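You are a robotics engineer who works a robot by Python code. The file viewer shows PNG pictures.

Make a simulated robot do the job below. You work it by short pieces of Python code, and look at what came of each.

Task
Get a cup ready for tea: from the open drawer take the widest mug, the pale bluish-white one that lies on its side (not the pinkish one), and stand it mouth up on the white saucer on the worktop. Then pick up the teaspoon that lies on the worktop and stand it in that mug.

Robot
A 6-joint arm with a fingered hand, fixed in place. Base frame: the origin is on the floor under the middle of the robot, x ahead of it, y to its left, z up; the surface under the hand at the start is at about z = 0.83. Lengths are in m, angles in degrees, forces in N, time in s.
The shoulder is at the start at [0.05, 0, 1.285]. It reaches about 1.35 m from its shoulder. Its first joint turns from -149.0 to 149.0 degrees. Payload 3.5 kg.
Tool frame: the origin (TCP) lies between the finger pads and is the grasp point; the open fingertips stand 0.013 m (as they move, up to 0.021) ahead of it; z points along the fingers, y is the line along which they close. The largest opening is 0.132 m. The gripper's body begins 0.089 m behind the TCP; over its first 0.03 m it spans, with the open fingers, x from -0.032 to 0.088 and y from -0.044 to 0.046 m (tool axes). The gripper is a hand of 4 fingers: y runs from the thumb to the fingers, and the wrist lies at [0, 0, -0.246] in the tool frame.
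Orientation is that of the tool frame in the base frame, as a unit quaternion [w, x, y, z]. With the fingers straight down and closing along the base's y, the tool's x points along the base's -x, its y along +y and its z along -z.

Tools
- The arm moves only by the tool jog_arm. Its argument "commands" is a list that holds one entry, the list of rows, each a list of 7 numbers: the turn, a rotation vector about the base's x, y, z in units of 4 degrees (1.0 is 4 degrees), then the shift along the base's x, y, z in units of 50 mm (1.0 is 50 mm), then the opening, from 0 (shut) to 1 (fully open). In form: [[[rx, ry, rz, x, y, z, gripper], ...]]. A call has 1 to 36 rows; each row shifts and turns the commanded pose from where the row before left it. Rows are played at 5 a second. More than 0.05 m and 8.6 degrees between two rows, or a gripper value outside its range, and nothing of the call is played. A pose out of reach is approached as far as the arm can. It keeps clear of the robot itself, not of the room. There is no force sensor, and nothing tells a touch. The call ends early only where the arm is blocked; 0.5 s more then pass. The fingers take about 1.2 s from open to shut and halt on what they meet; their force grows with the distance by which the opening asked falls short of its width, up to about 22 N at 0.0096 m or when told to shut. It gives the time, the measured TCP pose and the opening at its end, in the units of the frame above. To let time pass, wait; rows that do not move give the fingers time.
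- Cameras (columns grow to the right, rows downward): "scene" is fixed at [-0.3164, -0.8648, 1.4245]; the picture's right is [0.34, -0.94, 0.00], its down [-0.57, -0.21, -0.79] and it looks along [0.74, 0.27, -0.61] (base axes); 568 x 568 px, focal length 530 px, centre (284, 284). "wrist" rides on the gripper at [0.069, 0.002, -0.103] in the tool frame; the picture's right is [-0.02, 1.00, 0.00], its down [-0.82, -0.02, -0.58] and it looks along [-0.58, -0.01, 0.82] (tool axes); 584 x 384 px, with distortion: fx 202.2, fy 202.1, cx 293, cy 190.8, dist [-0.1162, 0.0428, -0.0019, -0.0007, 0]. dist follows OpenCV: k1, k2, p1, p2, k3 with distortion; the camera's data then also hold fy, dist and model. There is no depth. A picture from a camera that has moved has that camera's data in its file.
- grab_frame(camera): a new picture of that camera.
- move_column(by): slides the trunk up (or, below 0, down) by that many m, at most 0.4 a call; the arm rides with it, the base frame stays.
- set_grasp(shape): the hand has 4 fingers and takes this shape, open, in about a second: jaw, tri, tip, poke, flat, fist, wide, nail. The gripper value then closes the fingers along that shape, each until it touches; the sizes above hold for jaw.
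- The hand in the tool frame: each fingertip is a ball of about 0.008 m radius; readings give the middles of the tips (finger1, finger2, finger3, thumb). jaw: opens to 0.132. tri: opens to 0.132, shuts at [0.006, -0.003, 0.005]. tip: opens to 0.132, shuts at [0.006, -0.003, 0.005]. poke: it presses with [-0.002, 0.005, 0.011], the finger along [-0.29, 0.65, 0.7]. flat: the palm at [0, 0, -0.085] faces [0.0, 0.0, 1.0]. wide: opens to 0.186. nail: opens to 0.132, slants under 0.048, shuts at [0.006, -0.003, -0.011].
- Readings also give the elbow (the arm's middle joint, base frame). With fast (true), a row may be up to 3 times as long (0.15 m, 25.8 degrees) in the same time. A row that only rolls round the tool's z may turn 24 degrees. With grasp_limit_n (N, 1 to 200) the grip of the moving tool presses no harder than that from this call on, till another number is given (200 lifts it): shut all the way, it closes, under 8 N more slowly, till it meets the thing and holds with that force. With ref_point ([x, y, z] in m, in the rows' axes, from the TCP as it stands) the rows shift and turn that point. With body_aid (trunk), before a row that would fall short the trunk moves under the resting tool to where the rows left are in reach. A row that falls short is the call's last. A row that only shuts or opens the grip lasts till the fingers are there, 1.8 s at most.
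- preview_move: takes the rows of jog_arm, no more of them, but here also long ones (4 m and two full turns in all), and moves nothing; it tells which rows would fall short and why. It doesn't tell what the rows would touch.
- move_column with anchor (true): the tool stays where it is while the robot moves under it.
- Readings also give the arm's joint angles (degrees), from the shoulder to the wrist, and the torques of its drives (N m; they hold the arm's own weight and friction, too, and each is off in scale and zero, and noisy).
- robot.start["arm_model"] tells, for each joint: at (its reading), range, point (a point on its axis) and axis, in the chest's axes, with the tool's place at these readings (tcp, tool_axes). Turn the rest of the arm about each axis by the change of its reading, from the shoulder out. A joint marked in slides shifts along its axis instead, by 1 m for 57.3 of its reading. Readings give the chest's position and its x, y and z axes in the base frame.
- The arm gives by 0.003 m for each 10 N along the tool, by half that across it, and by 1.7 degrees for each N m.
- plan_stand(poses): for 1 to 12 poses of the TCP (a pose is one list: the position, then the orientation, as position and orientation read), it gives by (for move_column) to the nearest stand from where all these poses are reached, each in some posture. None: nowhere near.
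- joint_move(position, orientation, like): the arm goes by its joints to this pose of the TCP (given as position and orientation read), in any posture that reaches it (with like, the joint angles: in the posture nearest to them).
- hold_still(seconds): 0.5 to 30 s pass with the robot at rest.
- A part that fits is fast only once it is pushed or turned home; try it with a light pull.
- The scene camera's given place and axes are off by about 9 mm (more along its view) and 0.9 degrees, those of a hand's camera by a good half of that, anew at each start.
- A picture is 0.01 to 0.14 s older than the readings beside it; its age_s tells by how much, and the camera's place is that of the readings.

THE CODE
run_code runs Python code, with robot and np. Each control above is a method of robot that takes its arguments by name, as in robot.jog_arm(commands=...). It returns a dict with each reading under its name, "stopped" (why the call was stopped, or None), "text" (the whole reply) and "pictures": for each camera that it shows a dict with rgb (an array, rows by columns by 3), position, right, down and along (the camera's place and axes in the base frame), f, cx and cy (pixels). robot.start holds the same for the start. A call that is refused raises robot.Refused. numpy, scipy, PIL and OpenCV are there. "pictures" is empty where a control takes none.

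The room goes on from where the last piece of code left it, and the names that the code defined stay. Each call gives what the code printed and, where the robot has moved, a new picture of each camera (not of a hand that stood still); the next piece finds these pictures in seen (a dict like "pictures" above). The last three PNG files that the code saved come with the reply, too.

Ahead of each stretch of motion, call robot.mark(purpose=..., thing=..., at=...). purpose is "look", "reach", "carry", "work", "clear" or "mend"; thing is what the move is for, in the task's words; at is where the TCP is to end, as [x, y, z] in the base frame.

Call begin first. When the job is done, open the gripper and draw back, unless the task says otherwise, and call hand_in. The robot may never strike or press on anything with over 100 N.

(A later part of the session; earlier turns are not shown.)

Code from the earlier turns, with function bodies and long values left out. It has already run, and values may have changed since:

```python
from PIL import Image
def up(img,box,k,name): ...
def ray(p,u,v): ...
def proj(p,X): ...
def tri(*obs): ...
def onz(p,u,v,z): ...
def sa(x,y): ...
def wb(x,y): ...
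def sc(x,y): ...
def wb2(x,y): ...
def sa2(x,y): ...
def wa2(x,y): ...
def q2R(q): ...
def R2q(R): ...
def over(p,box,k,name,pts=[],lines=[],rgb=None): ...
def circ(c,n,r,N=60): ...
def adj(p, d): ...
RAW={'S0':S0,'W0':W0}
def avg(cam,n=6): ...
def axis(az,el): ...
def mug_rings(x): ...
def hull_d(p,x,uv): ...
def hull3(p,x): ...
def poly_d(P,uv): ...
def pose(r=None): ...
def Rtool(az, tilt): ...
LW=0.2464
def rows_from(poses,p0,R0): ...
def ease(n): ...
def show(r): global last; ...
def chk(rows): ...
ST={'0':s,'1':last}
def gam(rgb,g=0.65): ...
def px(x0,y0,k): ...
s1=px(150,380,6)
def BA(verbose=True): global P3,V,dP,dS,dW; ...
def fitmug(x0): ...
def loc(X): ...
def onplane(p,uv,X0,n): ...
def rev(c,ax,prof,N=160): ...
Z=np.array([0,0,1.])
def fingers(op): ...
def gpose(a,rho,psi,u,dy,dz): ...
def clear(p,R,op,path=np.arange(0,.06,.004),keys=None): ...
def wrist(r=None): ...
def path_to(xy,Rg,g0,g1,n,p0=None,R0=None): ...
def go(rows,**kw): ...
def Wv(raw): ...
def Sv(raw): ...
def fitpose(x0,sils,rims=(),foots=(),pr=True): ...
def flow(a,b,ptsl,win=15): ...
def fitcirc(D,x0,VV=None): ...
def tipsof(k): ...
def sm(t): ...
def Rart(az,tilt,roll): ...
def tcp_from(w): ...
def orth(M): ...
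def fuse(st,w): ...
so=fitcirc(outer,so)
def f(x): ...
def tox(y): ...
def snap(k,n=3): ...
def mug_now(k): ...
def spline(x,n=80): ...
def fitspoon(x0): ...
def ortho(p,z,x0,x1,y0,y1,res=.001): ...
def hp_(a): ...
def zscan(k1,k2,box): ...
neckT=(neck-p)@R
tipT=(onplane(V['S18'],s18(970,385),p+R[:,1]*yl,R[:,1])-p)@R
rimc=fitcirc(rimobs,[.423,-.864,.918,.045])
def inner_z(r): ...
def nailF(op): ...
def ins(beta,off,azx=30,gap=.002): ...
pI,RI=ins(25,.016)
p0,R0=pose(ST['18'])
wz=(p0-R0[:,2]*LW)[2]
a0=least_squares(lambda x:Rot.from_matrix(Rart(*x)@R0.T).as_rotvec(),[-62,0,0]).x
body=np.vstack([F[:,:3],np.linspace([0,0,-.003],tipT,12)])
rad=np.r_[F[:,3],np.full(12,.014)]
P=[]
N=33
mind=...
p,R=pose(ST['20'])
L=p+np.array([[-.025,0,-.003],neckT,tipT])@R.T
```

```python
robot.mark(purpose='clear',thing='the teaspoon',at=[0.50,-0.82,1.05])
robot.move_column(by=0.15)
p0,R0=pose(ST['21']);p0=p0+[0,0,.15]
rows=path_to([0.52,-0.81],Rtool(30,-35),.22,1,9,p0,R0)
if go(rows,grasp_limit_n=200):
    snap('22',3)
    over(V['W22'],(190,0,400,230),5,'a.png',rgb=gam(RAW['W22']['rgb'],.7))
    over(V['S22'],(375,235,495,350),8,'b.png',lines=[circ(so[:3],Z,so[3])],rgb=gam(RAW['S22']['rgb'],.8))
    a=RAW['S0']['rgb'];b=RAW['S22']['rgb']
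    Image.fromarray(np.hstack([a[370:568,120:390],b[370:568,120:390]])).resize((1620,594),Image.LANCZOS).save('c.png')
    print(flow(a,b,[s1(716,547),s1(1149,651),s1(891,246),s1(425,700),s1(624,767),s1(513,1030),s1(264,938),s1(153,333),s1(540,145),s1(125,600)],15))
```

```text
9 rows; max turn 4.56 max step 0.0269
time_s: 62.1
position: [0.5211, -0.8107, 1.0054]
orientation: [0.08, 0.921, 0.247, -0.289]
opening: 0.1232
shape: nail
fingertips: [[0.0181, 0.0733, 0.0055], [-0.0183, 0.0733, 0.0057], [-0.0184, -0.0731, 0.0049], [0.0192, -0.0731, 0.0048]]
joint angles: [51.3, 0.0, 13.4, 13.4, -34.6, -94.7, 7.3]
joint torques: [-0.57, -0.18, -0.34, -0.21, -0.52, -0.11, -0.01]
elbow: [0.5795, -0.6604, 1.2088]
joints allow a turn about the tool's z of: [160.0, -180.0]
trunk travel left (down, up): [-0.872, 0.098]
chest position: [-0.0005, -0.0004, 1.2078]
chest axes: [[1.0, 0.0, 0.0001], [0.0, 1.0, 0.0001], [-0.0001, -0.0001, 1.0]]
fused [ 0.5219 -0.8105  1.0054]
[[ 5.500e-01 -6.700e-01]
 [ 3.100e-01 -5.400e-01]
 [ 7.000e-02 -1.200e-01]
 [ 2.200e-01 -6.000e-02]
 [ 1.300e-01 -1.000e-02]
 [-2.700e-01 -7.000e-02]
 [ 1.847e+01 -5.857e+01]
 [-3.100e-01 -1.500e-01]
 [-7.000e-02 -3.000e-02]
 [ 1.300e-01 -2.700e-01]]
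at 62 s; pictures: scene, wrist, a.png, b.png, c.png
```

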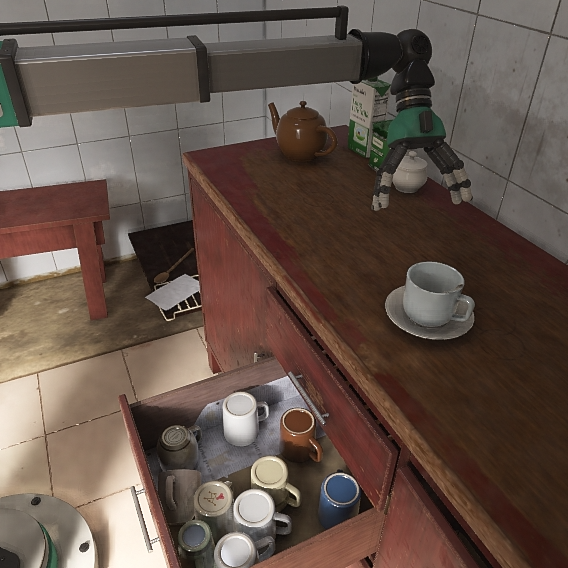

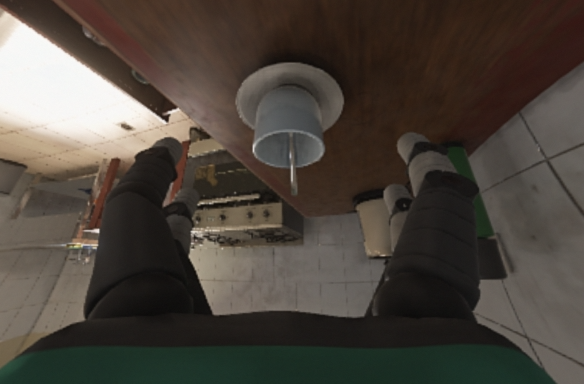

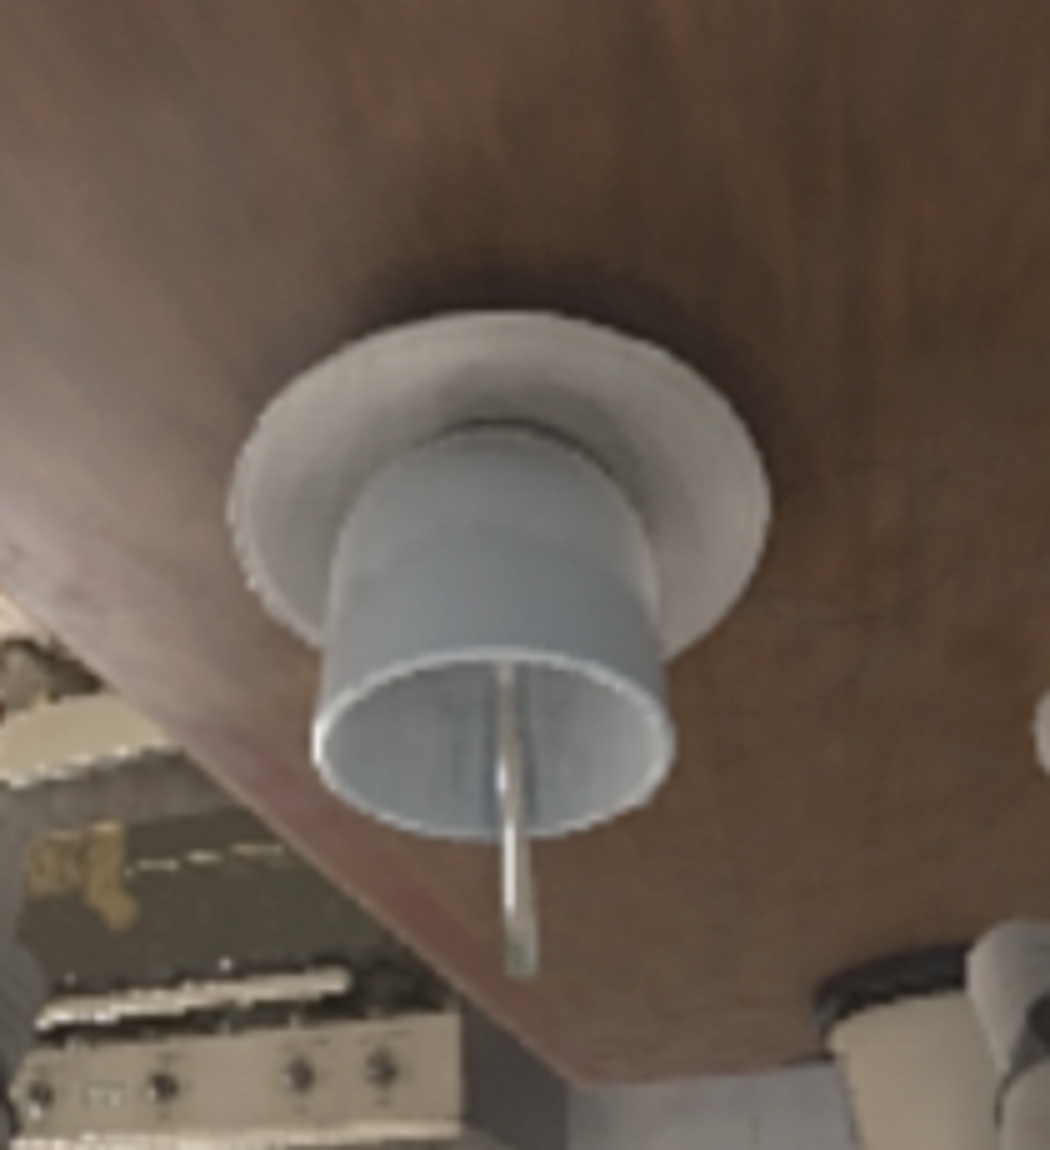

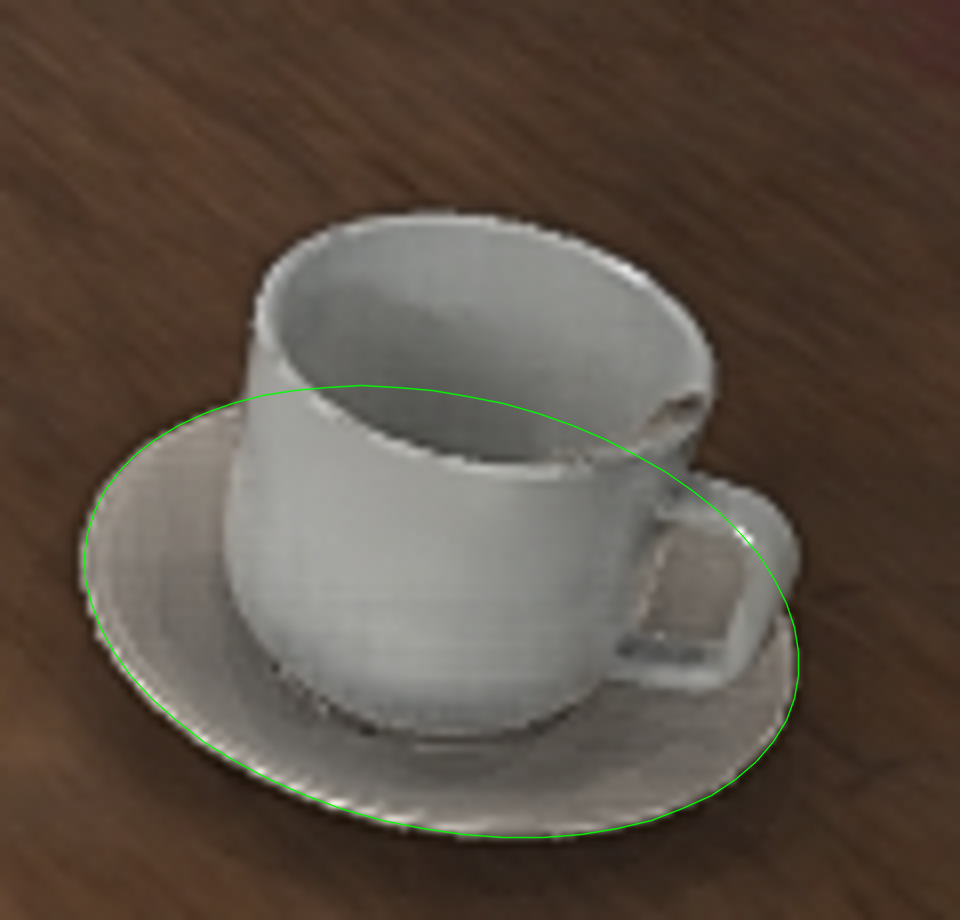

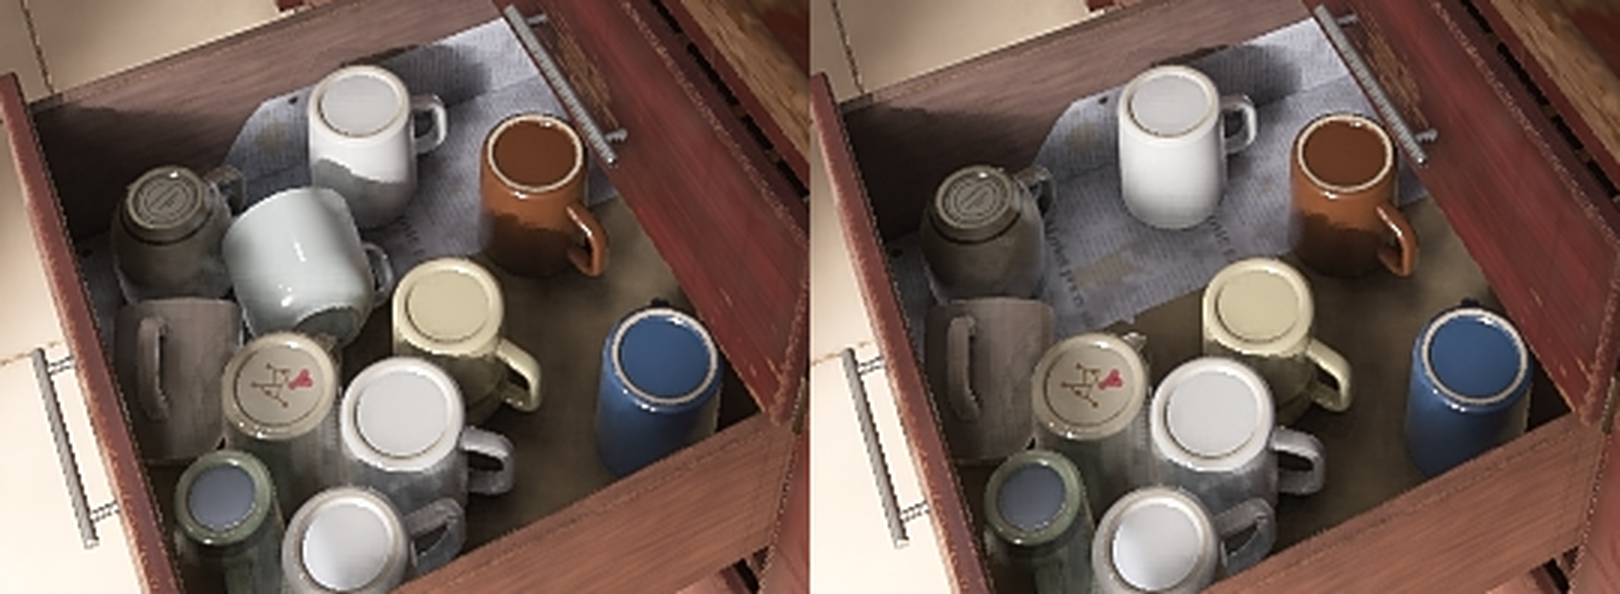

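Request:
hand_in()

```text
Handed in.
```

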